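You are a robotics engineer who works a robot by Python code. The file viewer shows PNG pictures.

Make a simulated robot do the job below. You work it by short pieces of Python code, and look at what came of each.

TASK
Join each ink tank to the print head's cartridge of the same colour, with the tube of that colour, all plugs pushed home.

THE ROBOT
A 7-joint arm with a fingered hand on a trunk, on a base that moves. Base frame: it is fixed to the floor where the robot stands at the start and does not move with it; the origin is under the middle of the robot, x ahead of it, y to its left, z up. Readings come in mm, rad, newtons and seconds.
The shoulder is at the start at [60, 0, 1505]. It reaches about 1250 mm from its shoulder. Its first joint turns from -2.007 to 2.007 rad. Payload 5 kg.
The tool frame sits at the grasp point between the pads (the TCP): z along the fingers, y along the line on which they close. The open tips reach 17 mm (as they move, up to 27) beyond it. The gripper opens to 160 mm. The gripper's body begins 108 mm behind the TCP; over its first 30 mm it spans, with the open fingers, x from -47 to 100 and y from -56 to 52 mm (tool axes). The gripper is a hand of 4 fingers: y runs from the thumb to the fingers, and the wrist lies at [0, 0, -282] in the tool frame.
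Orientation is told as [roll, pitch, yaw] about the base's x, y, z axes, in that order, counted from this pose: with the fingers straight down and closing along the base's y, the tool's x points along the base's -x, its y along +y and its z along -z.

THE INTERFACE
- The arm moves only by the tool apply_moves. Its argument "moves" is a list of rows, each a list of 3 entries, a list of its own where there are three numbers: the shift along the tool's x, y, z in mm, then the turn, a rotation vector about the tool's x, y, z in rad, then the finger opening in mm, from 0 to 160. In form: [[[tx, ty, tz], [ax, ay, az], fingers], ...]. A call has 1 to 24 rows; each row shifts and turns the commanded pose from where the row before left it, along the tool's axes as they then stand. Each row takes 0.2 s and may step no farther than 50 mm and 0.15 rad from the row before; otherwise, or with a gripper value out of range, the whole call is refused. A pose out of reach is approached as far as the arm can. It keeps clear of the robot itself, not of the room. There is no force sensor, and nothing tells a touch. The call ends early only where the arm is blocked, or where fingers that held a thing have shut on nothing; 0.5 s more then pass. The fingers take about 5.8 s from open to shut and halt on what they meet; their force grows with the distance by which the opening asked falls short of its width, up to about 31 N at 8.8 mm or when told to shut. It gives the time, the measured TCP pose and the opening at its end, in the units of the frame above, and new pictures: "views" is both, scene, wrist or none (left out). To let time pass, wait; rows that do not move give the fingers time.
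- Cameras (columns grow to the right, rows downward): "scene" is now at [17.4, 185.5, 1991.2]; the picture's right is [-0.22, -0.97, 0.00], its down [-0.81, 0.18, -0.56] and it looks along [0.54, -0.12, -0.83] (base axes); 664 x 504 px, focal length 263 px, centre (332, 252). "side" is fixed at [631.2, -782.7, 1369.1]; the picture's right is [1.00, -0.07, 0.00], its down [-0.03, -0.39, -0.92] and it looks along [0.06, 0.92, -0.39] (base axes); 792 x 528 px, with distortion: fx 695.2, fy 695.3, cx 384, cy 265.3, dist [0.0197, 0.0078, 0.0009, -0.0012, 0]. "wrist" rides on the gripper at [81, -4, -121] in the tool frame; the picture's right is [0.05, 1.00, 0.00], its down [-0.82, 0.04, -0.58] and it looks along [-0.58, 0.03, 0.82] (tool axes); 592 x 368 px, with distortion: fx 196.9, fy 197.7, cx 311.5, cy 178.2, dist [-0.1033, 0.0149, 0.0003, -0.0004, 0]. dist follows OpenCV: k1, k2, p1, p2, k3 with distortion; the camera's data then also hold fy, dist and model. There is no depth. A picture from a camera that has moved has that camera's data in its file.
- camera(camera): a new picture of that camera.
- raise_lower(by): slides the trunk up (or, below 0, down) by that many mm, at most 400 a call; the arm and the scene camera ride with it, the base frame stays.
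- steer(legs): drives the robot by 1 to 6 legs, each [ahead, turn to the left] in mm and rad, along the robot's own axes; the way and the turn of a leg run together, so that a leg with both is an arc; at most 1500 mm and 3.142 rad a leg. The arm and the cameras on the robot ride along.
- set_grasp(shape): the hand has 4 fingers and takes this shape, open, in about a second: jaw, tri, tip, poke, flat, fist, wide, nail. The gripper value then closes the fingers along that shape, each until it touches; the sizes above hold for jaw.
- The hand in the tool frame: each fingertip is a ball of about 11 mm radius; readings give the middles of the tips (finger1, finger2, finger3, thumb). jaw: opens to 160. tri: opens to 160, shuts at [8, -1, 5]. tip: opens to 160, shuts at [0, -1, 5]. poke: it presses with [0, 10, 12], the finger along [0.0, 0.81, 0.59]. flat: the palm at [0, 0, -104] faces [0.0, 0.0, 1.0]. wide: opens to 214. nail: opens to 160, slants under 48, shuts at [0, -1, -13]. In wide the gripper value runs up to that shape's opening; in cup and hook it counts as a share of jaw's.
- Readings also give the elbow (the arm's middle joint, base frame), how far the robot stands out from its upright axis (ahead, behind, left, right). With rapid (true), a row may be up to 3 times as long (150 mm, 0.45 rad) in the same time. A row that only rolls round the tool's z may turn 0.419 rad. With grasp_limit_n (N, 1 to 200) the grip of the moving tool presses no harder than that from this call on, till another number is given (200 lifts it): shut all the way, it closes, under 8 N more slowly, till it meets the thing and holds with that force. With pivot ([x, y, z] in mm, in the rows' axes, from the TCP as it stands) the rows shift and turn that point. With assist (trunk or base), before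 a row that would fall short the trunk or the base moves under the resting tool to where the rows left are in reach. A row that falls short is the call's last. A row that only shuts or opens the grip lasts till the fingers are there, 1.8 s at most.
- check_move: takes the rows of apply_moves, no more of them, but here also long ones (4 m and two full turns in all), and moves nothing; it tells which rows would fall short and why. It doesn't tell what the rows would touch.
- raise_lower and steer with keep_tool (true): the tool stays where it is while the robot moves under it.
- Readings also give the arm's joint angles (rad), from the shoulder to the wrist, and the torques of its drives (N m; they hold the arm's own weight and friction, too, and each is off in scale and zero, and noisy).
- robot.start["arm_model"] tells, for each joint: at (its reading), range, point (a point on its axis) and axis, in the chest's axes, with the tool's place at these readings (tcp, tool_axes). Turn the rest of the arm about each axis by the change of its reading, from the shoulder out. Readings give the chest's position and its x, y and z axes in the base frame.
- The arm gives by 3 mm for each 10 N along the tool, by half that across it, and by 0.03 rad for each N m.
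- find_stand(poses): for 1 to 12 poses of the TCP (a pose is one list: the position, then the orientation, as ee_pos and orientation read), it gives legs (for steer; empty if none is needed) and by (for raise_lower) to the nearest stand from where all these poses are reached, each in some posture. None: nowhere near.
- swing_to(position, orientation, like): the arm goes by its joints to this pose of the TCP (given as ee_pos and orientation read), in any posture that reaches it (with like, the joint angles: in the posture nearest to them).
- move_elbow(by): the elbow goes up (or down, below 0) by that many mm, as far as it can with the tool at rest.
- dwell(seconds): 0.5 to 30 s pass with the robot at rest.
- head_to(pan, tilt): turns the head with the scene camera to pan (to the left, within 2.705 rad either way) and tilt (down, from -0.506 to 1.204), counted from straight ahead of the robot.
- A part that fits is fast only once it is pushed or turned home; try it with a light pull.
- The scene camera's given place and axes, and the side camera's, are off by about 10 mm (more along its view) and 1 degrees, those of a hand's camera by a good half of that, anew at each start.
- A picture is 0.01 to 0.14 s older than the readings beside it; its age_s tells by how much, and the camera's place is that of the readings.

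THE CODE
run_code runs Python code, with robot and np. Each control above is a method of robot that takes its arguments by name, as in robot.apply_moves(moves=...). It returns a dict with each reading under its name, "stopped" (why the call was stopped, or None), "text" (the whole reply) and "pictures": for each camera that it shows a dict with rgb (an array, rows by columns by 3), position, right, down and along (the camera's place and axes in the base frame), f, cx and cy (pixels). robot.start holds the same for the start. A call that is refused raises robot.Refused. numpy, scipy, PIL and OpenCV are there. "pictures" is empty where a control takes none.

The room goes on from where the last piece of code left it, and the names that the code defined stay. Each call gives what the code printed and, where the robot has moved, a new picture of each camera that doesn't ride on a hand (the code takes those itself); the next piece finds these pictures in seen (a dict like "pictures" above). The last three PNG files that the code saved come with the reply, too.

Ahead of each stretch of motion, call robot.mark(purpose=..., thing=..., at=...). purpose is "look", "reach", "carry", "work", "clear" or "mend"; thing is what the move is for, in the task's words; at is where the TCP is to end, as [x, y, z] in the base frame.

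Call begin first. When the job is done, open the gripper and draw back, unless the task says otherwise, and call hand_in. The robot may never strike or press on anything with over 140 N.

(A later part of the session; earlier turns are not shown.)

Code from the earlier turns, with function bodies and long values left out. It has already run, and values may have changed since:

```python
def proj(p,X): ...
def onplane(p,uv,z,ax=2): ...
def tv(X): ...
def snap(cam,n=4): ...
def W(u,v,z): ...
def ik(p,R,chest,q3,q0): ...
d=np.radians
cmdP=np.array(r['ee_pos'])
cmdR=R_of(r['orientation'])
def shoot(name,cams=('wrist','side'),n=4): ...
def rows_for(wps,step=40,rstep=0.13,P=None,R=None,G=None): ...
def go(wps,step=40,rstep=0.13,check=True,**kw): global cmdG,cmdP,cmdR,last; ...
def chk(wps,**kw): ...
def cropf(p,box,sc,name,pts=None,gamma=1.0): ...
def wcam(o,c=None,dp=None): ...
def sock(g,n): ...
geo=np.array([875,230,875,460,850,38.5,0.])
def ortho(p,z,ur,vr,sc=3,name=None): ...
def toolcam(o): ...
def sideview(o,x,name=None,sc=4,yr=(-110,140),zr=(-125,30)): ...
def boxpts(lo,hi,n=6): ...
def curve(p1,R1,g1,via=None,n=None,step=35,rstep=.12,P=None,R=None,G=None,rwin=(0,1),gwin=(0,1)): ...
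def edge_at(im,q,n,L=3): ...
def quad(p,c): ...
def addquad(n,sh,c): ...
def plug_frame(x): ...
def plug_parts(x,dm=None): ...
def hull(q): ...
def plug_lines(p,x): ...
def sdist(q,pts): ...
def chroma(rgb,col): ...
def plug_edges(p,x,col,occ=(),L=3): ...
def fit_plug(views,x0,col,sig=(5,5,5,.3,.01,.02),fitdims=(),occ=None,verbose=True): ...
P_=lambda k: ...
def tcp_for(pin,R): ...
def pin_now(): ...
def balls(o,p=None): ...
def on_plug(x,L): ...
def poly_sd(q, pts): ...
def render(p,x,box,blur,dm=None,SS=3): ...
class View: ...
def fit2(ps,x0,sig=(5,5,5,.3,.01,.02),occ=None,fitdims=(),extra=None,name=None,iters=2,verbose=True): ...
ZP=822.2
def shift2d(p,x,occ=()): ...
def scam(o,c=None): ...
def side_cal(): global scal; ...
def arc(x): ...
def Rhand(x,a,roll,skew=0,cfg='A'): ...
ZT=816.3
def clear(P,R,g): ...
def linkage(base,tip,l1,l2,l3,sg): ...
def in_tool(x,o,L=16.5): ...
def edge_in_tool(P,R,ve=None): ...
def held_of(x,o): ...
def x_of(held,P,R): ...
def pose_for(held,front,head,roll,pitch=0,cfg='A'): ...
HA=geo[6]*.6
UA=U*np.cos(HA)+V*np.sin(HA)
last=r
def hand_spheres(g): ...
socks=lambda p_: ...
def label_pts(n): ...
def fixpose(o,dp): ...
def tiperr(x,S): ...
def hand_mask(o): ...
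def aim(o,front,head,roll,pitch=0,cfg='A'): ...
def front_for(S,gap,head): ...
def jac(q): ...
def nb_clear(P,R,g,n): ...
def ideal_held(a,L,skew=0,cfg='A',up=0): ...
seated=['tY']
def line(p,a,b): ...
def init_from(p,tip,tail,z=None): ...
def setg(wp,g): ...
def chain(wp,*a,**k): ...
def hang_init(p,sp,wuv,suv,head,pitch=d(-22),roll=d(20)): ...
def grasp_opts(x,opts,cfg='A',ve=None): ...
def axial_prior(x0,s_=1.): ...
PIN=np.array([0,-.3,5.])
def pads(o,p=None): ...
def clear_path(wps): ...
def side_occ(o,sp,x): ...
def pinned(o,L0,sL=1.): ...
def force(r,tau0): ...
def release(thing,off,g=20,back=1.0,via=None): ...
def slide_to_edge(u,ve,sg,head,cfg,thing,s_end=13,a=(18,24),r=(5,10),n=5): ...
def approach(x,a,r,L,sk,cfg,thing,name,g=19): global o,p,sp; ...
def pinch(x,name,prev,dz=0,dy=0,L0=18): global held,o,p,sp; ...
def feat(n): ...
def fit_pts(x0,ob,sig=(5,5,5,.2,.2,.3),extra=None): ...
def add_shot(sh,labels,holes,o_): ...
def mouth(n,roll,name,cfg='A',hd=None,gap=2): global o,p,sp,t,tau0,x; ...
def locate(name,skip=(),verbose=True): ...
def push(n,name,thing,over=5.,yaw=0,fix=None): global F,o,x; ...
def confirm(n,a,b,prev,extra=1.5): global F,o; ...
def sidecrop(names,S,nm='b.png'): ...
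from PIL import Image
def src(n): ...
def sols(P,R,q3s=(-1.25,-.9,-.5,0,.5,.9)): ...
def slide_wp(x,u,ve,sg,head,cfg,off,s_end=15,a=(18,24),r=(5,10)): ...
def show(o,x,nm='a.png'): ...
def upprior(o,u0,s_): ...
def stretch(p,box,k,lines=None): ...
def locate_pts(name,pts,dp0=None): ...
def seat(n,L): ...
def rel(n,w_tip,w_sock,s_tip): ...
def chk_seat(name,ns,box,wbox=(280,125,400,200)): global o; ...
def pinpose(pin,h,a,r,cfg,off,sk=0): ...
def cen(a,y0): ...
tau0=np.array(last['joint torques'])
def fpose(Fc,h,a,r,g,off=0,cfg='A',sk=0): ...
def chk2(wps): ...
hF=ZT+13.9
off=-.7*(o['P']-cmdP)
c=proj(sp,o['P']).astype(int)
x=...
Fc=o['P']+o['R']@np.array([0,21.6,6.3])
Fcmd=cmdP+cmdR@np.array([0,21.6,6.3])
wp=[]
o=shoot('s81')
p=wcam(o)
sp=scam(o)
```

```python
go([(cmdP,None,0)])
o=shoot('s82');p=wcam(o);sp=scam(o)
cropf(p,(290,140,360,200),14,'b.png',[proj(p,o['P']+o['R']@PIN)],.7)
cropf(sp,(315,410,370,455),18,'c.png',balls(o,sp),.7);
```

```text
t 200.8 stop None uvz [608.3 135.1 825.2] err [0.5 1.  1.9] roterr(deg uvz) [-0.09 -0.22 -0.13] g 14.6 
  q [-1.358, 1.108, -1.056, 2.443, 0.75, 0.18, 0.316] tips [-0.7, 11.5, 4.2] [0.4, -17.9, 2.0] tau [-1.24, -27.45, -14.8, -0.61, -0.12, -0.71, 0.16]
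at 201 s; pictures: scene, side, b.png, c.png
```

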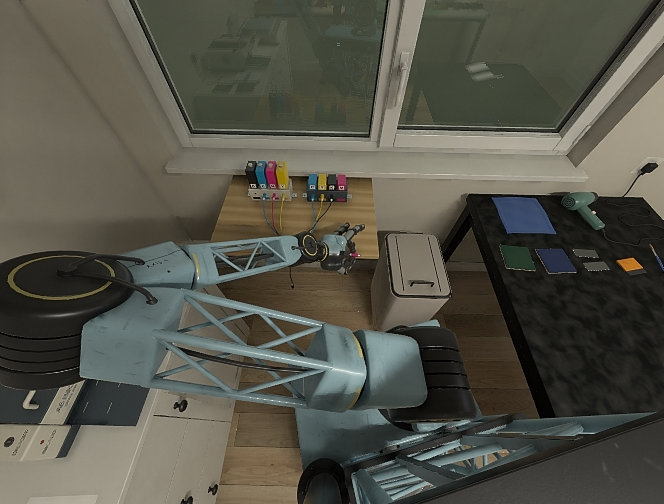

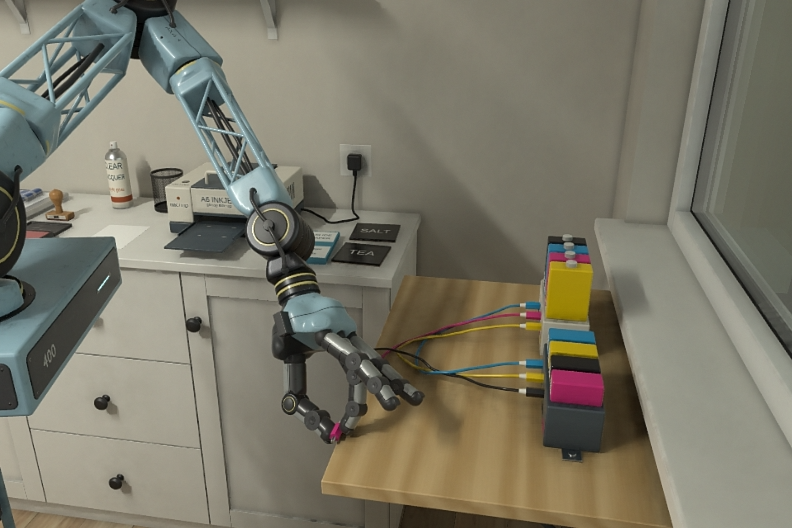

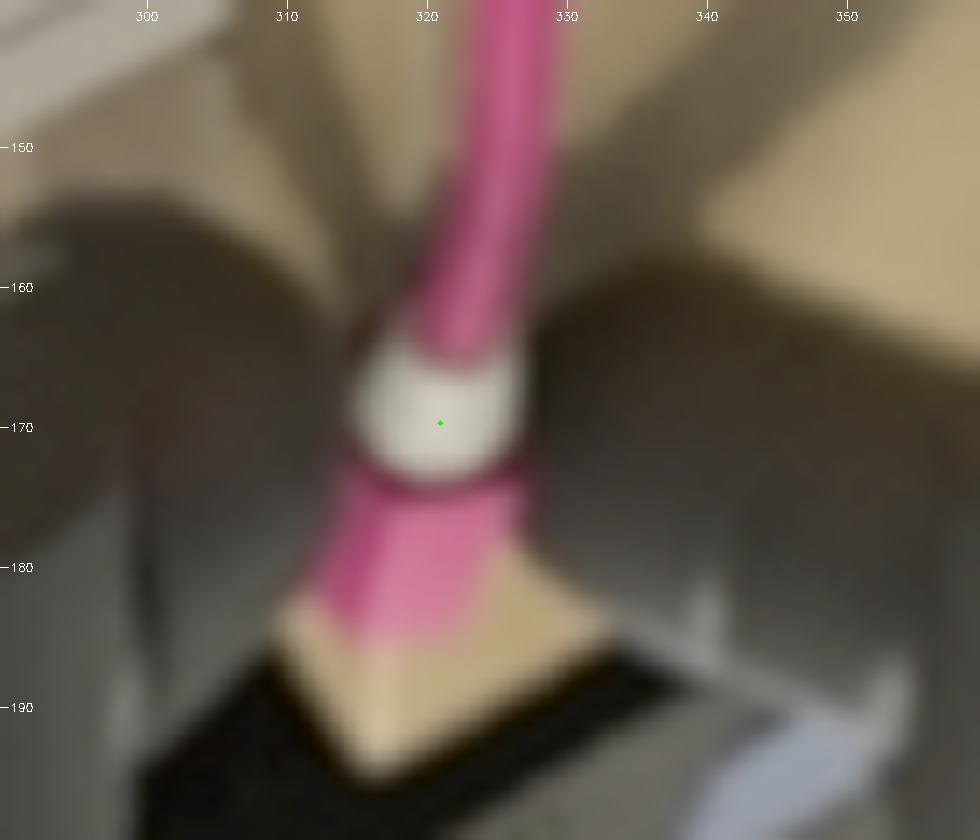

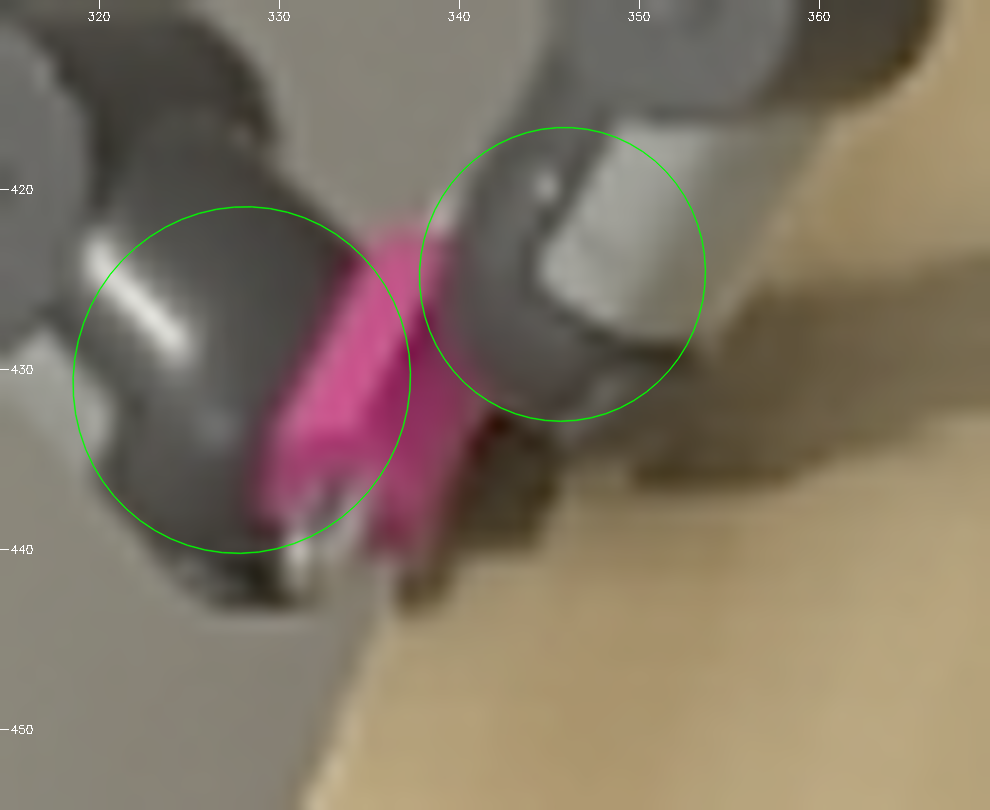

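```python
x=fit_pts(np.r_[610,113,ZP+1,d(-95),0,d(30)],[(p,'tail',(322,165.4)),(p,'rear',(321,168.7)),(p,'front',(318.3,178.8)),(sp,'tip',(331.8,439.4)),(sp,'front',(333.6,436.5)),(sp,'tail',(340.6,422))],sig=(5,5,2,.3,.05,.3));in_tool(x,o);held=held_of(x,o)
S=sock(geo,'hM')
for ro in (35,37,39):
    P_1,R_1=pose_for(held,S,HA,d(ro),0,'A');print(ro,{k:v for k,v in clear(P_1,R_1,0).items() if v[0]<25},nb_clear(P_1,R_1,19,'hK'))
P1,R1=pose_for(held,S-UA*21,HA,d(37),0,'A');P1=P1-W(1.,.5,0)
wp=setg(curve(P1,R1,0,via=[cmdP+W(-8,0,70),W(680,150,925),W(770,174,895)],rwin=(.1,.9),step=28),0)
clear_path(wp);chk2(wp+[(P1+UA*27,R1,0)])
for w_ in wp: print(tv(w_[0]).round(0),tv(w_[0]+w_[1]@np.array([98,-4,-112])).round(0),tv(w_[0]+w_[1]@np.array([30,95,5])).round(0))
```

```text
uvz [607.95 114.07 822.18] hpr [-92.8  -1.5  30. ] res [-0.2 -0.7 -0.2  0.4  0.1  0.7  0.1  1.1  0.3 -0.3  0.3 -0.8]
L 18.3  axis offset: y -0.6 up 1.7  tilt 34.5 skew 0.5
35 {'head': (6.2, 'thumb2'), 'carts': (5.3, 'idle-'), 'table': (16.2, 'thumb2')} (5.2, 'fing2')
37 {'head': (6.2, 'thumb2'), 'carts': (7.7, 'idle-'), 'table': (15.8, 'thumb2')} (5.8, 'fing2')
39 {'head': (6.2, 'thumb2'), 'carts': (10.0, 'idle-'), 'table': (15.4, 'thumb2')} (6.5, 'fing2')
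{'head': (28.2, 'thumb2', '56/56'), 'carts': (17.8, 'idle-', '56/56'), 'table': (5.2, 'thumb2', '1/56'), 'hK': (12.9, 'fing2', '56/56')}
22 would fall short: row 7, 8, 9, 10, 11, 12, 13, 14, 15, 16, 17, 18 (row 7: joint 4 at its end (1 is at the shoulder); short by 8.0 mm and 0.07 rad; another posture of the arm reaches the last pose; with assist the robot looks for a place from which the rows are in reach)
fingertips at the last pose, as now bent (base frame): [[872.0, 50.0, 906.0], [877.0, -36.0, 864.0], [915.0, 13.0, 928.0], [870.0, -59.0, 848.0]]
[607. 134. 831.] [590. 279. 863.] [699. 152. 865.]
[608. 135. 840.] [590. 279. 872.] [700. 152. 874.]
[610. 135. 850.] [591. 279. 882.] [702. 153. 884.]
[614. 136. 859.] [582. 278. 891.] [703. 162. 894.]
[619. 137. 869.] [574. 276. 901.] [706. 172. 904.]
[627. 139. 877.] [568. 272. 910.] [710. 183. 913.]
[638. 142. 885.] [564. 267. 917.] [715. 194. 921.]
[650. 144. 891.] [563. 261. 923.] [721. 204. 928.]
[664. 147. 895.] [564. 253. 927.] [727. 215. 933.]
[679. 151. 898.] [567. 244. 930.] [734. 225. 936.]
[695. 154. 899.] [573. 233. 930.] [741. 234. 938.]
[712. 158. 899.] [582. 222. 929.] [748. 242. 937.]
[729. 161. 897.] [592. 210. 926.] [754. 249. 936.]
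[746. 164. 893.] [604. 197. 922.] [761. 254. 933.]
[762. 167. 889.] [617. 184. 917.] [767. 258. 929.]
[777. 169. 884.] [630. 171. 911.] [772. 260. 924.]
[790. 171. 878.] [644. 159. 905.] [776. 261. 918.]
[802. 172. 872.] [657. 147. 899.] [780. 260. 913.]
[812. 172. 867.] [668. 147. 893.] [790. 261. 907.]
[821. 173. 862.] [677. 147. 888.] [799. 261. 902.]
[828. 173. 858.] [683. 147. 884.] [805. 261. 898.]
at 201 s; pictures: scene, side
```

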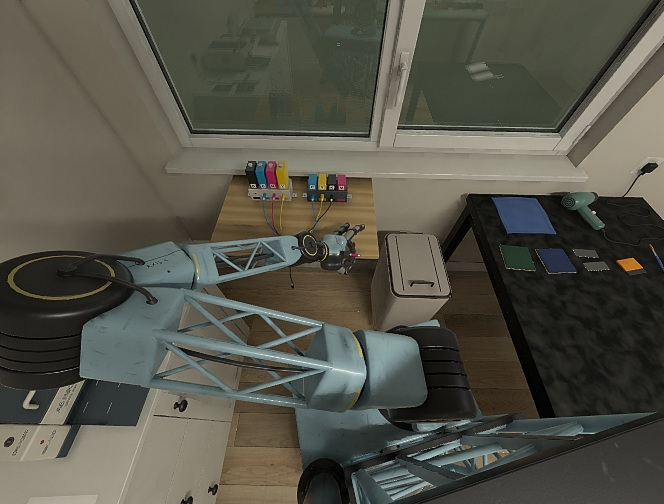

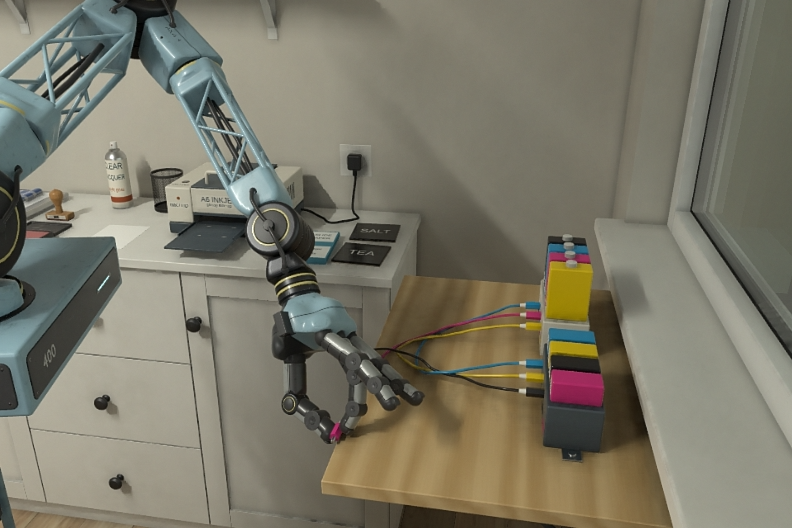

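```python
chest=np.array(last['chest position'])
def j4s(wp):
    q=np.array(last['joint angles']);out=[]
    for w_ in wp:
        q,c=ik(w_[0],w_[1],chest,q[2],q);out.append(q.copy())
    return np.array(out)
for rw in ((.3,.97),(.38,1),(.45,1)):
    wp=setg(curve(P1,R1,0,via=[cmdP+W(-6,0,65),W(745,150,915),W(790,172,892)],rwin=rw,step=32,rstep=.128),0)
    clear_path(wp);Q=j4s(wp);print(rw,len(wp),Q[:,3].max().round(3),Q[-1].round(2));chk2(wp+[(P1+UA*27,R1,0)])
```

```text
{'head': (28.2, 'thumb2', '63/63'), 'carts': (17.8, 'idle-', '63/63'), 'table': (4.5, 'thumb2', '1/63'), 'hK': (12.9, 'fing2', '63/63')}
(0.3, 0.97) 24 2.468 [-0.59  1.07 -1.06  2.24 -4.05  1.35  3.32]
25 every row is in reach
fingertips at the last pose, as now bent (base frame): [[872.0, 50.0, 906.0], [877.0, -36.0, 864.0], [915.0, 13.0, 928.0], [870.0, -59.0, 848.0]]
{'head': (28.2, 'thumb2', '67/67'), 'carts': (17.8, 'idle-', '67/67'), 'table': (4.5, 'thumb2', '1/67'), 'hK': (12.9, 'fing2', '67/67')}
(0.38, 1) 25 2.449 [-0.59  1.07 -1.06  2.24 -4.05  1.35  3.32]
26 every row is in reach
fingertips at the last pose, as now bent (base frame): [[872.0, 50.0, 906.0], [877.0, -36.0, 864.0], [915.0, 13.0, 928.0], [870.0, -59.0, 848.0]]
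{'head': (28.2, 'thumb2', '70/70'), 'carts': (17.8, 'idle-', '70/70'), 'table': (4.6, 'thumb2', '1/70'), 'hK': (12.9, 'fing2', '70/70')}
(0.45, 1) 29 2.449 [-0.59  1.07 -1.06  2.24 -0.91 -1.35  0.18]
30 every row is in reach
fingertips at the last pose, as now bent (base frame): [[872.0, 50.0, 906.0], [877.0, -36.0, 864.0], [915.0, 13.0, 928.0], [870.0, -59.0, 848.0]]
at 201 s; pictures: scene, side
```

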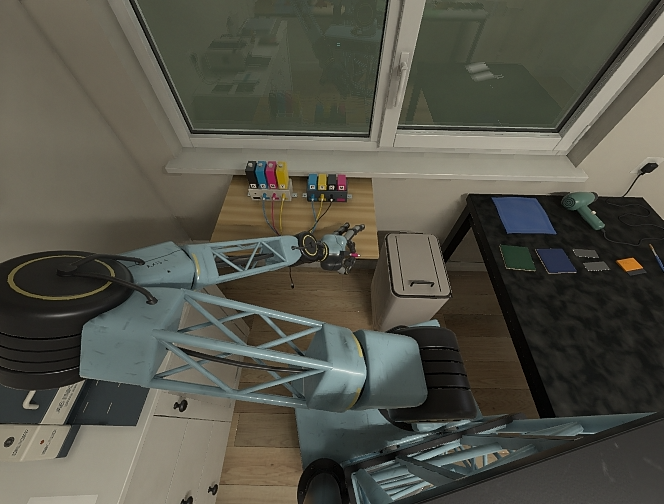

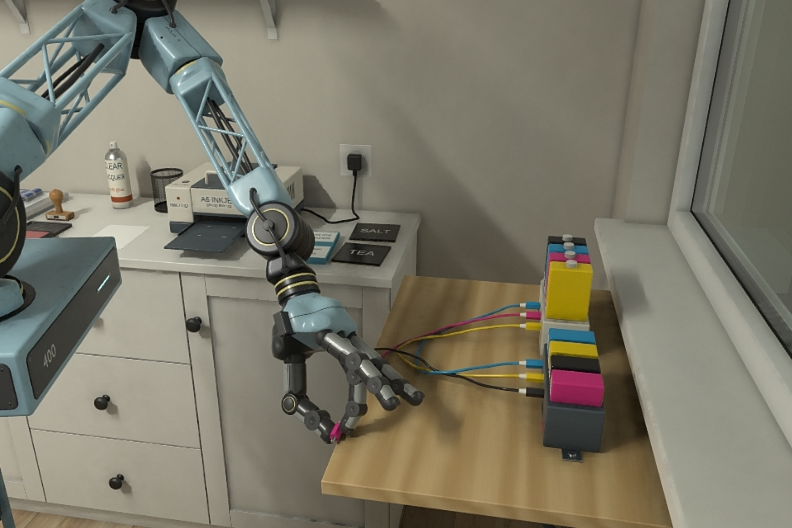

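```python
wp=setg(curve(P1,R1,0,via=[cmdP+W(-10,0,68),W(745,150,915),W(790,172,892)],rwin=(.27,.95),step=32,rstep=.128),0)
clear_path(wp);rows,_=rows_for(wp);txt=robot.check_move(moves=rows[:24])['text'];print(len(rows),txt);assert txt.startswith('every row')
robot.mark(purpose='carry',thing='magenta tube, right plug to the magenta cartridge',at=[float(v) for v in P1+UA*10])
go(wp)
shoot('s83');o=locate('s83',skip=seated+['hM']);p=wcam(o);sp=scam(o)
x=x_of(held,o['P'],o['R']);tiperr(x,S)
cropf(p,(0,0,592,368),2,'b.png',plug_lines(p,x)+socks(p),.7)
show(o,x)
```

```text
{'head': (28.2, 'thumb2', '63/63'), 'carts': (17.8, 'idle-', '63/63'), 'table': (4.9, 'thumb2', '1/63'), 'hK': (12.9, 'fing2', '63/63')}
23 every row is in reach
fingertips at the last pose, as now bent (base frame): [[846.0, 57.0, 906.0], [851.0, -29.0, 864.0], [888.0, 20.0, 928.0], [844.0, -53.0, 848.0]]
t 205.9 stop None uvz [829.1 173.3 858.1] err [1.4 0.6 0.5] roterr(deg uvz) [-0.45 -0.03  0.14] g 13.7 
  q [-0.225, 0.75, -0.578, 2.234, -0.979, -0.976, -0.106] tips [-0.7, 11.5, 4.2] [0.1, -17.6, 3.3] tau [-1.46, -33.16, -8.88, -7.08, 0.86, -1.3, 0.07]
located ['LtK', 'LhC', 'LhM'] dp [0.24 0.24 1.03] [0.19 0.02 0.26] rms 0.16
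tip-socket [-11.46   0.57   1.56] front-socket [-20.36   0.55   1.56] head,pitch [0.1 0. ]
at 206 s; pictures: scene, side, b.png, a.png
```

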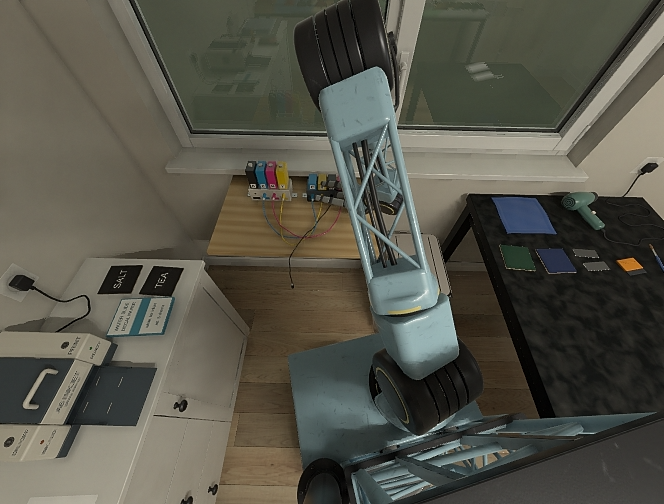

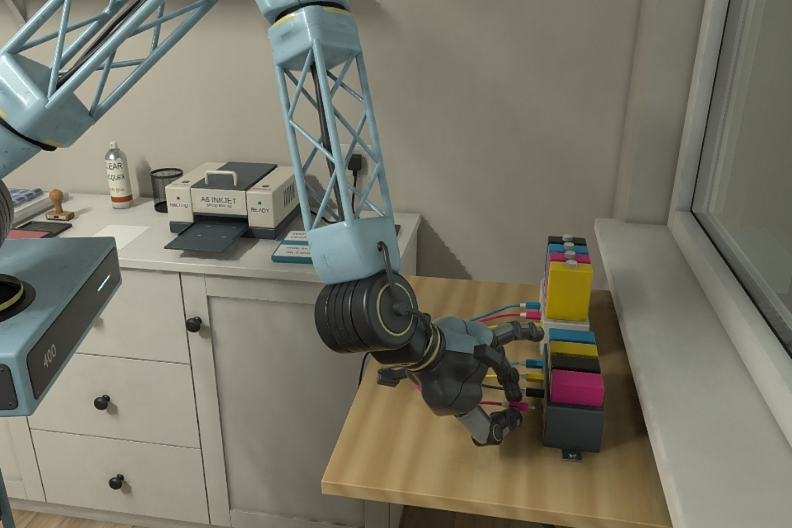

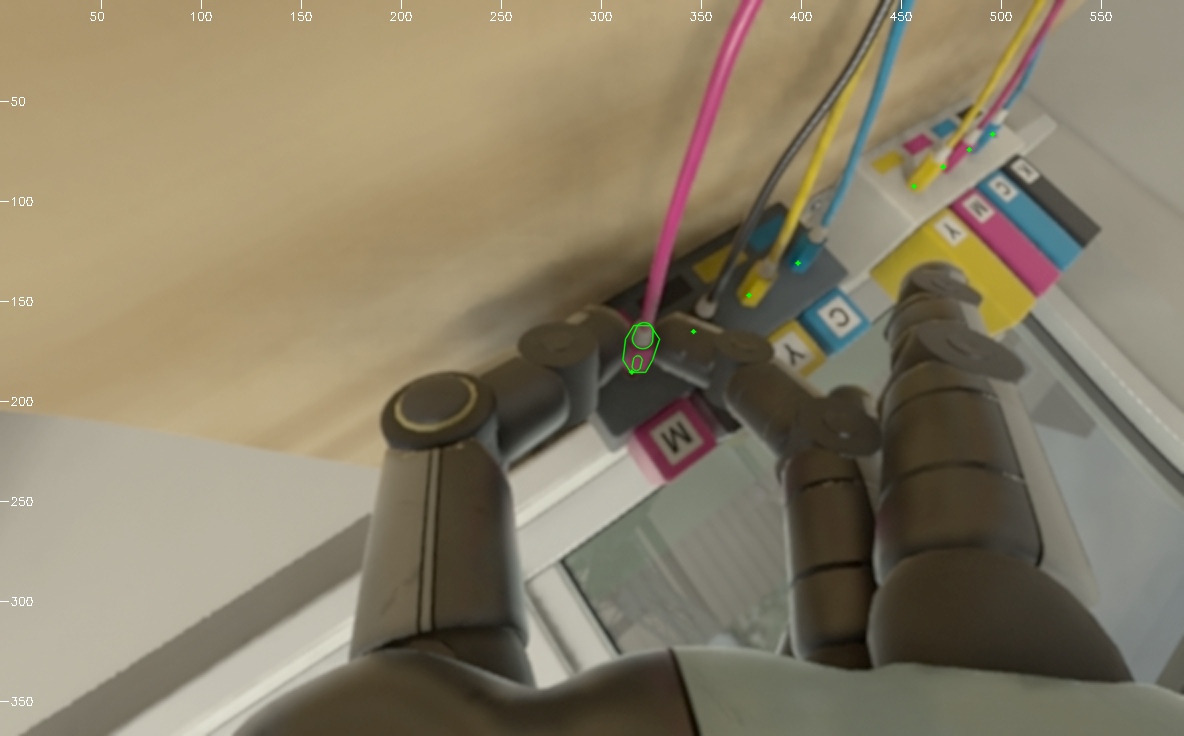

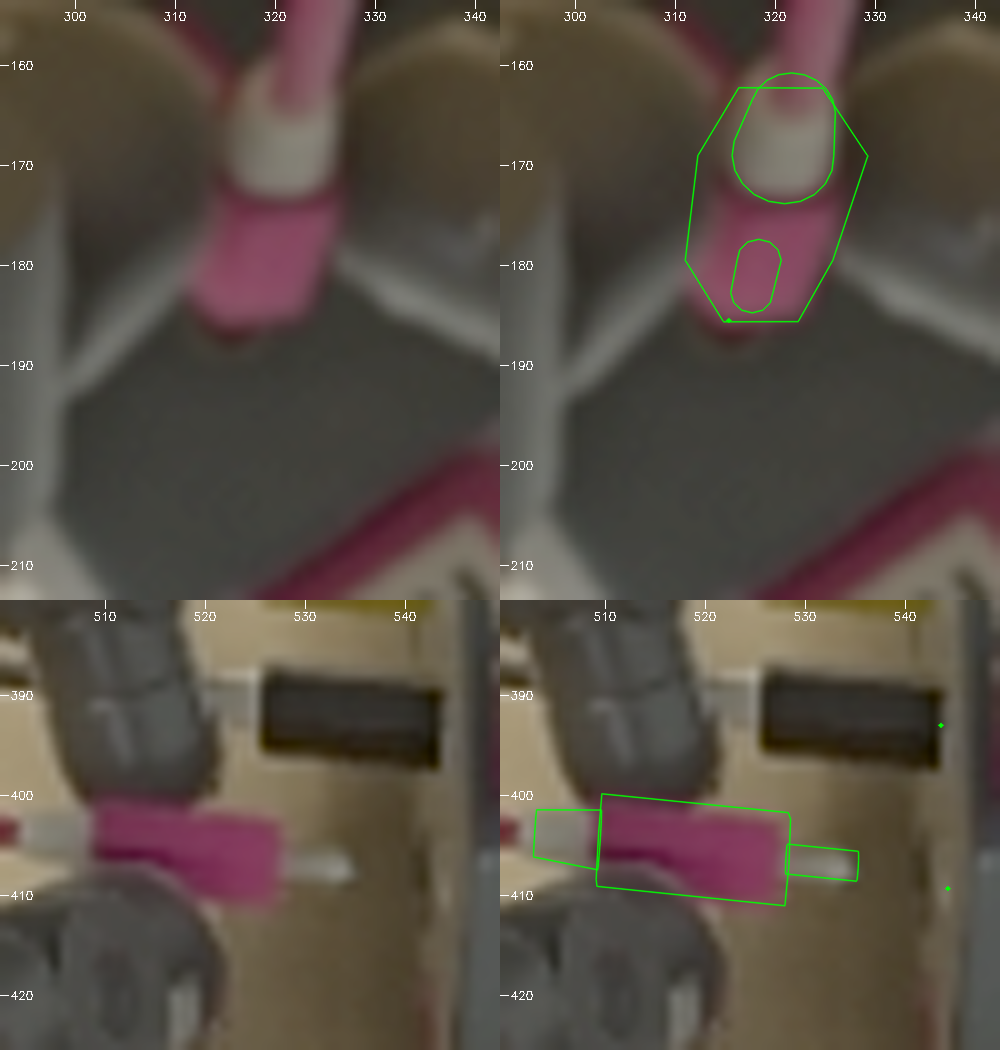

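```python
x0=x_of(held,o['P'],o['R'])
xp=fit_pts(x0,[(p,'tail',(322,164.6)),(p,'rear',(321,168.3)),(p,'front',(318.4,179.2)),(sp,'tail',(502,403.7)),(sp,'front',(527.5,406.8)),(sp,'tip',(534.6,407.6))]);in_tool(xp,o);tiperr(xp,S)
x=fit2([p,sp],xp,(1,1,1,.03,.03,.3),occ=[pads(o),side_occ(o,sp,xp)],name='b.png');in_tool(x,o);tiperr(x,S)
assert np.abs(x[:3]-xp[:3]).max()<1.2
held=held_of((x+xp)/2,o)
mouth('hM',37,'s84','A')
```

```text
uvz [849.54 174.22 856.41] hpr [-0.2 -0.8 33.8] res [ 0.1 -0.3 -0.1  0.4 -0.2 -0.2  0.3 -0.  -0.1 -0.2 -0.1 -0.2]
L 17.4  axis offset: y -0.6 up 1.7  tilt 35.0 skew 1.2
tip-socket [-12.39   0.36   1.15] front-socket [-21.29   0.39   1.27] head,pitch [-0.2 -0.8]
uvz [849.45 173.98 856.34] hpr [-0.9 -0.4 29.6] [] sd [0.16 0.23 0.17] [0.6 0.5 2.5] rms 5.77
L 17.3  axis offset: y -0.8 up 1.6  tilt 34.2 skew 1.6
tip-socket [-12.48   0.01   1.13] front-socket [-21.38   0.15   1.2 ] head,pitch [-0.9 -0.4]
[10.411 -0.318 -1.451]
t 206.8 stop None uvz [840.  172.5 858. ] err [1.8 0.1 1.9] roterr(deg uvz) [-0.03  0.11 -0.22] g 13.7 
  q [-0.213, 0.764, -0.572, 2.211, -0.977, -0.986, -0.101] tips [-0.7, 11.5, 4.2] [0.1, -17.6, 3.3] tau [-1.27, -33.51, -8.57, -6.7, 0.87, -1.27, 0.12]
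located ['LtK', 'LhC', 'LhY', 'LhM'] dp [ 0.09 -0.01 -0.38] [0.02 0.02 0.34] rms 0.16
tip-socket [-1.71 -0.86 -0.14] front-socket [-10.61  -0.77  -0.11] head,pitch [-0.6 -0.2]
{'head': (5.1, 'thumb2'), 'carts': (8.2, 'idle-')} {'tY': (134.8, 'idle+'), 'hY': (31.4, 'idle+'), 'hK': (9.4, 'fing2'), 'tM': (171.3, 'idle+'), 'hC': (38.3, 'idle+'), 'tC': (208.3, 'idle+')} [[30.4, 102.5, 1.9], [-0.7, 11.5, 4.2], [-29.9, 95.1, 4.2], [0.1, -17.6, 3.3]]
at 207 s; pictures: scene, side, b.png, a.png
```

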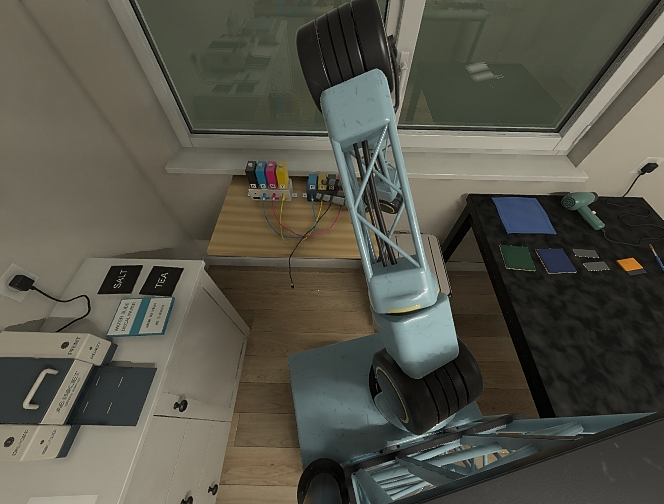

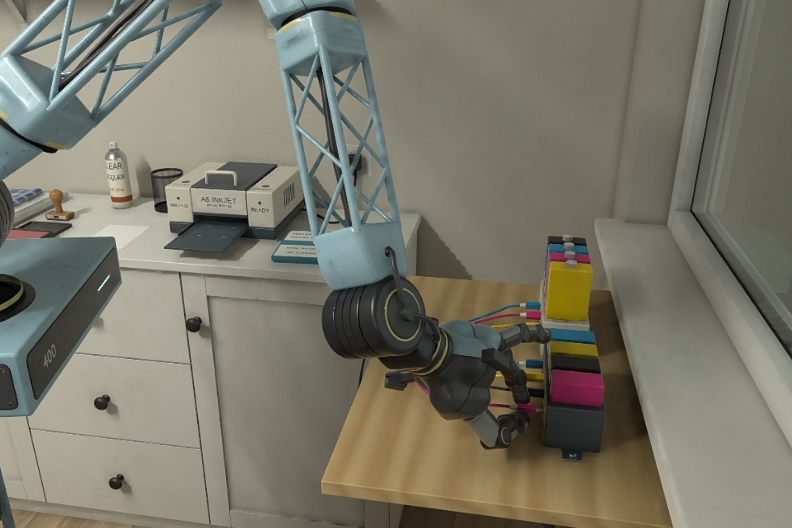

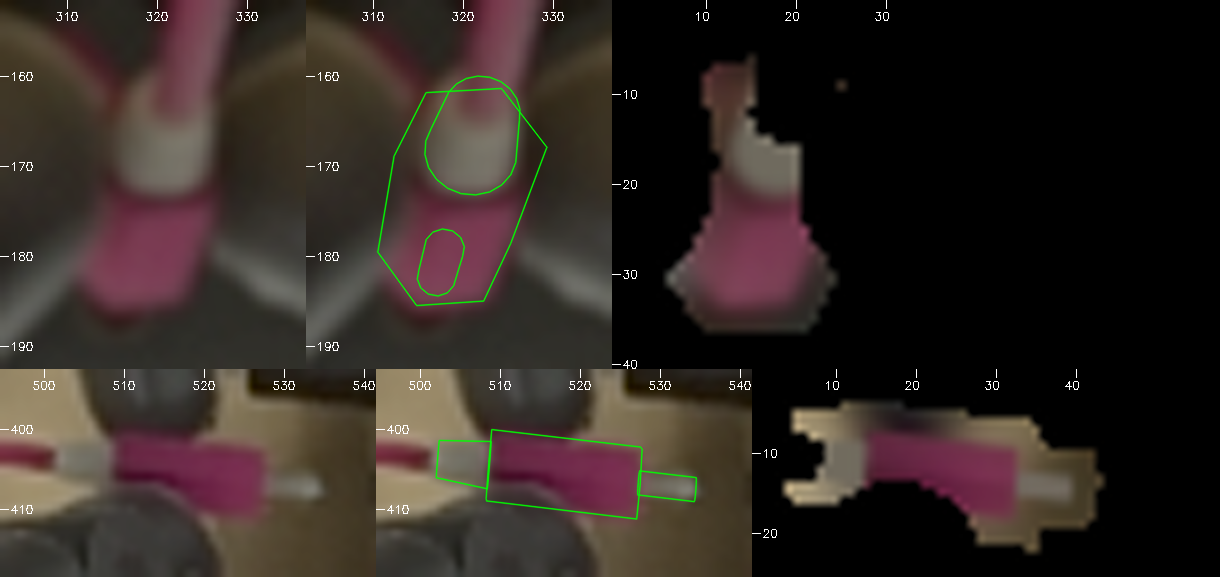

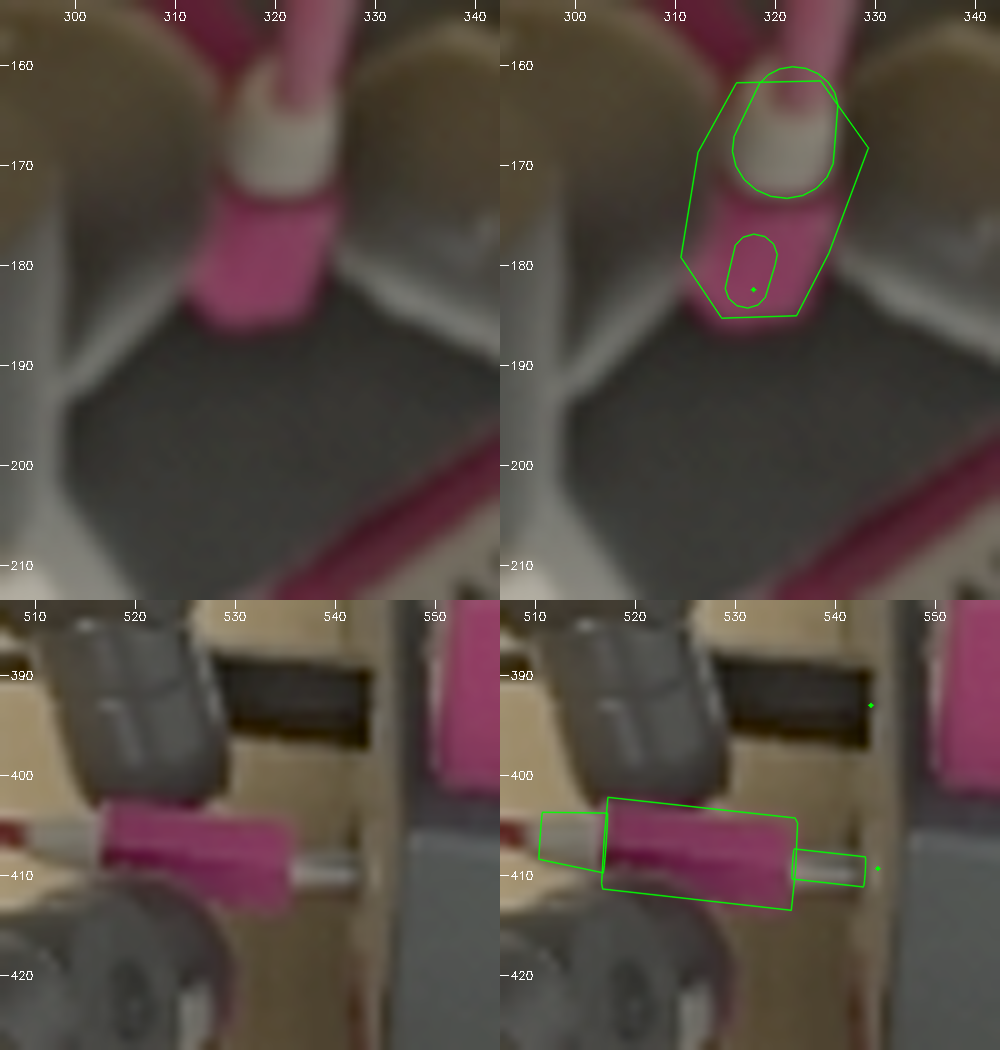

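```python
push('hM','s85','magenta tube, plug into the magenta cartridge',over=5)
chk_seat('s85b',('hM','hK','hY'),(508,368,550,420),(280,145,400,220))
```

```text
t 208.5 stop None uvz [850.7 173.5 859. ] err [-3.   0.5  2.8] roterr(deg uvz) [-0.06  0.18  0.04] g 13.7 
  q [-0.206, 0.771, -0.567, 2.18, -0.995, -0.97, -0.077] tips [-0.7, 11.5, 4.2] [0.1, -17.6, 3.3] tau [0.12, -35.73, -10.49, -13.26, 2.99, -1.33, 0.12]
force on world uvz [11.9  0.2 -0.8]
located ['LtK', 'LhY', 'LhM'] dp [ 0.36 -0.2  -0.9 ] [-0.01 -0.01  0.12] rms 0.18
tip-socket [9.34 0.   0.32] front-socket [0.44 0.09 0.35] head,pitch [-0.5 -0.2]
at 209 s; pictures: scene, side, b.png, c.png, a.png
```

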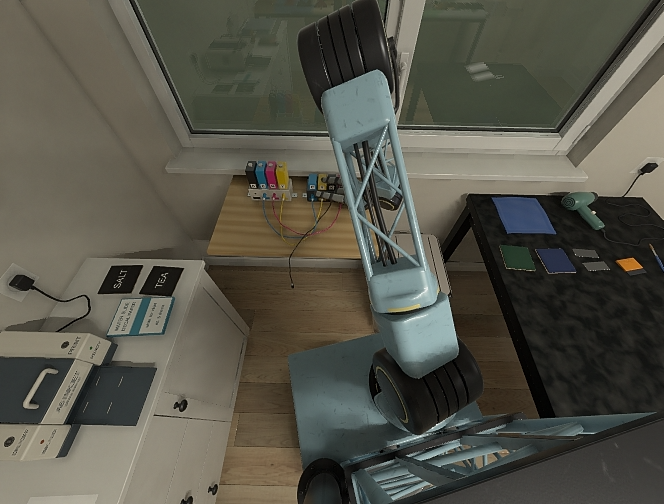

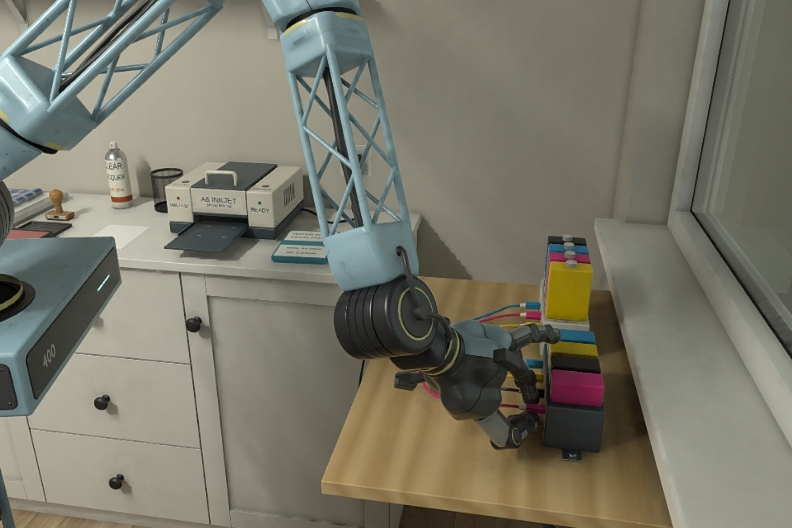

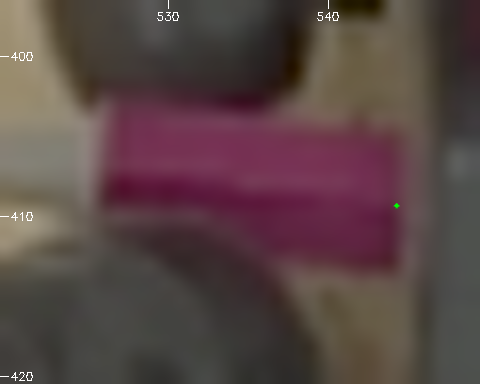

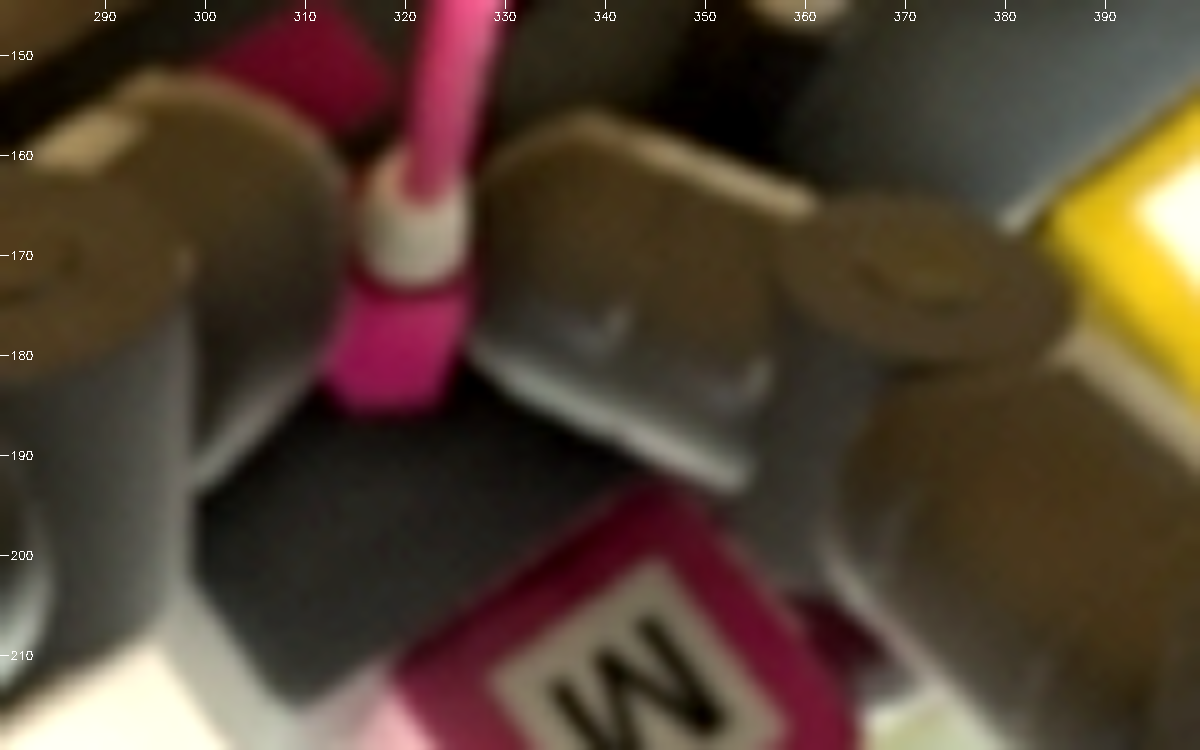

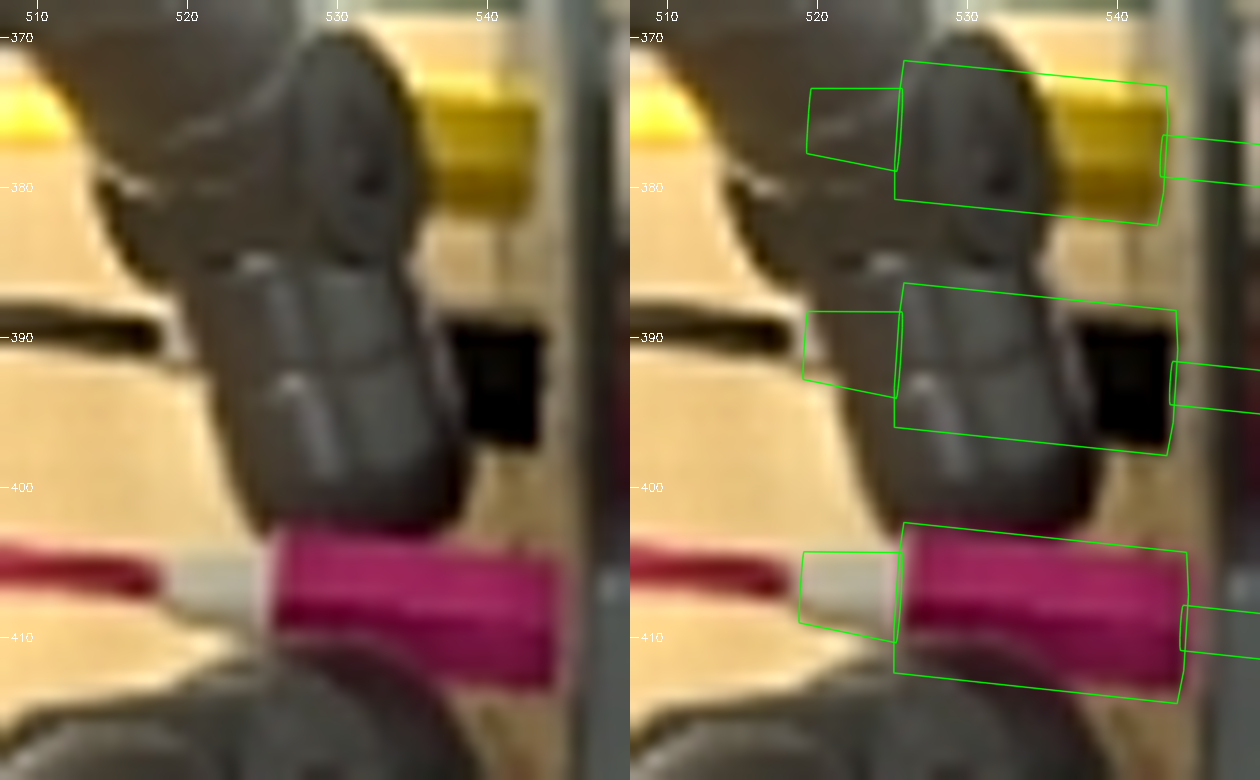

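```python
go([(cmdP-UA*6.9,None,0,3)]);F=force(last,tau0)
chk_seat('s86',('hM','hK','hY'),(508,368,550,420),(280,145,400,220))
sc_=snap('scene',16);sq=scam(snap('side',12))
cropf(sc_,(195,160,345,300),7,'b.png',None,.8)
Image.fromarray(np.hstack([cropf(sc_,(278,250,308,296),20,None,None,.7),cropf(sq,(345,340,391,432),10,None,None,.7)])).save('c.png')
```

```text
t 209.3 stop None uvz [851.9 173.3 858.4] err [5.1 0.3 2.2] roterr(deg uvz) [ 0.04  0.02 -0.11] g 13.3 
  q [-0.208, 0.77, -0.567, 2.189, -0.984, -0.976, -0.086] tips [-0.7, 11.5, 4.2] [0.1, -17.6, 3.3] tau [-0.59, -32.72, -8.71, -2.95, -0.22, -0.85, 0.17]
force on world uvz [-7.2 -2.2  1.1]
at 209 s; pictures: scene, side, a.png, b.png, c.png
```

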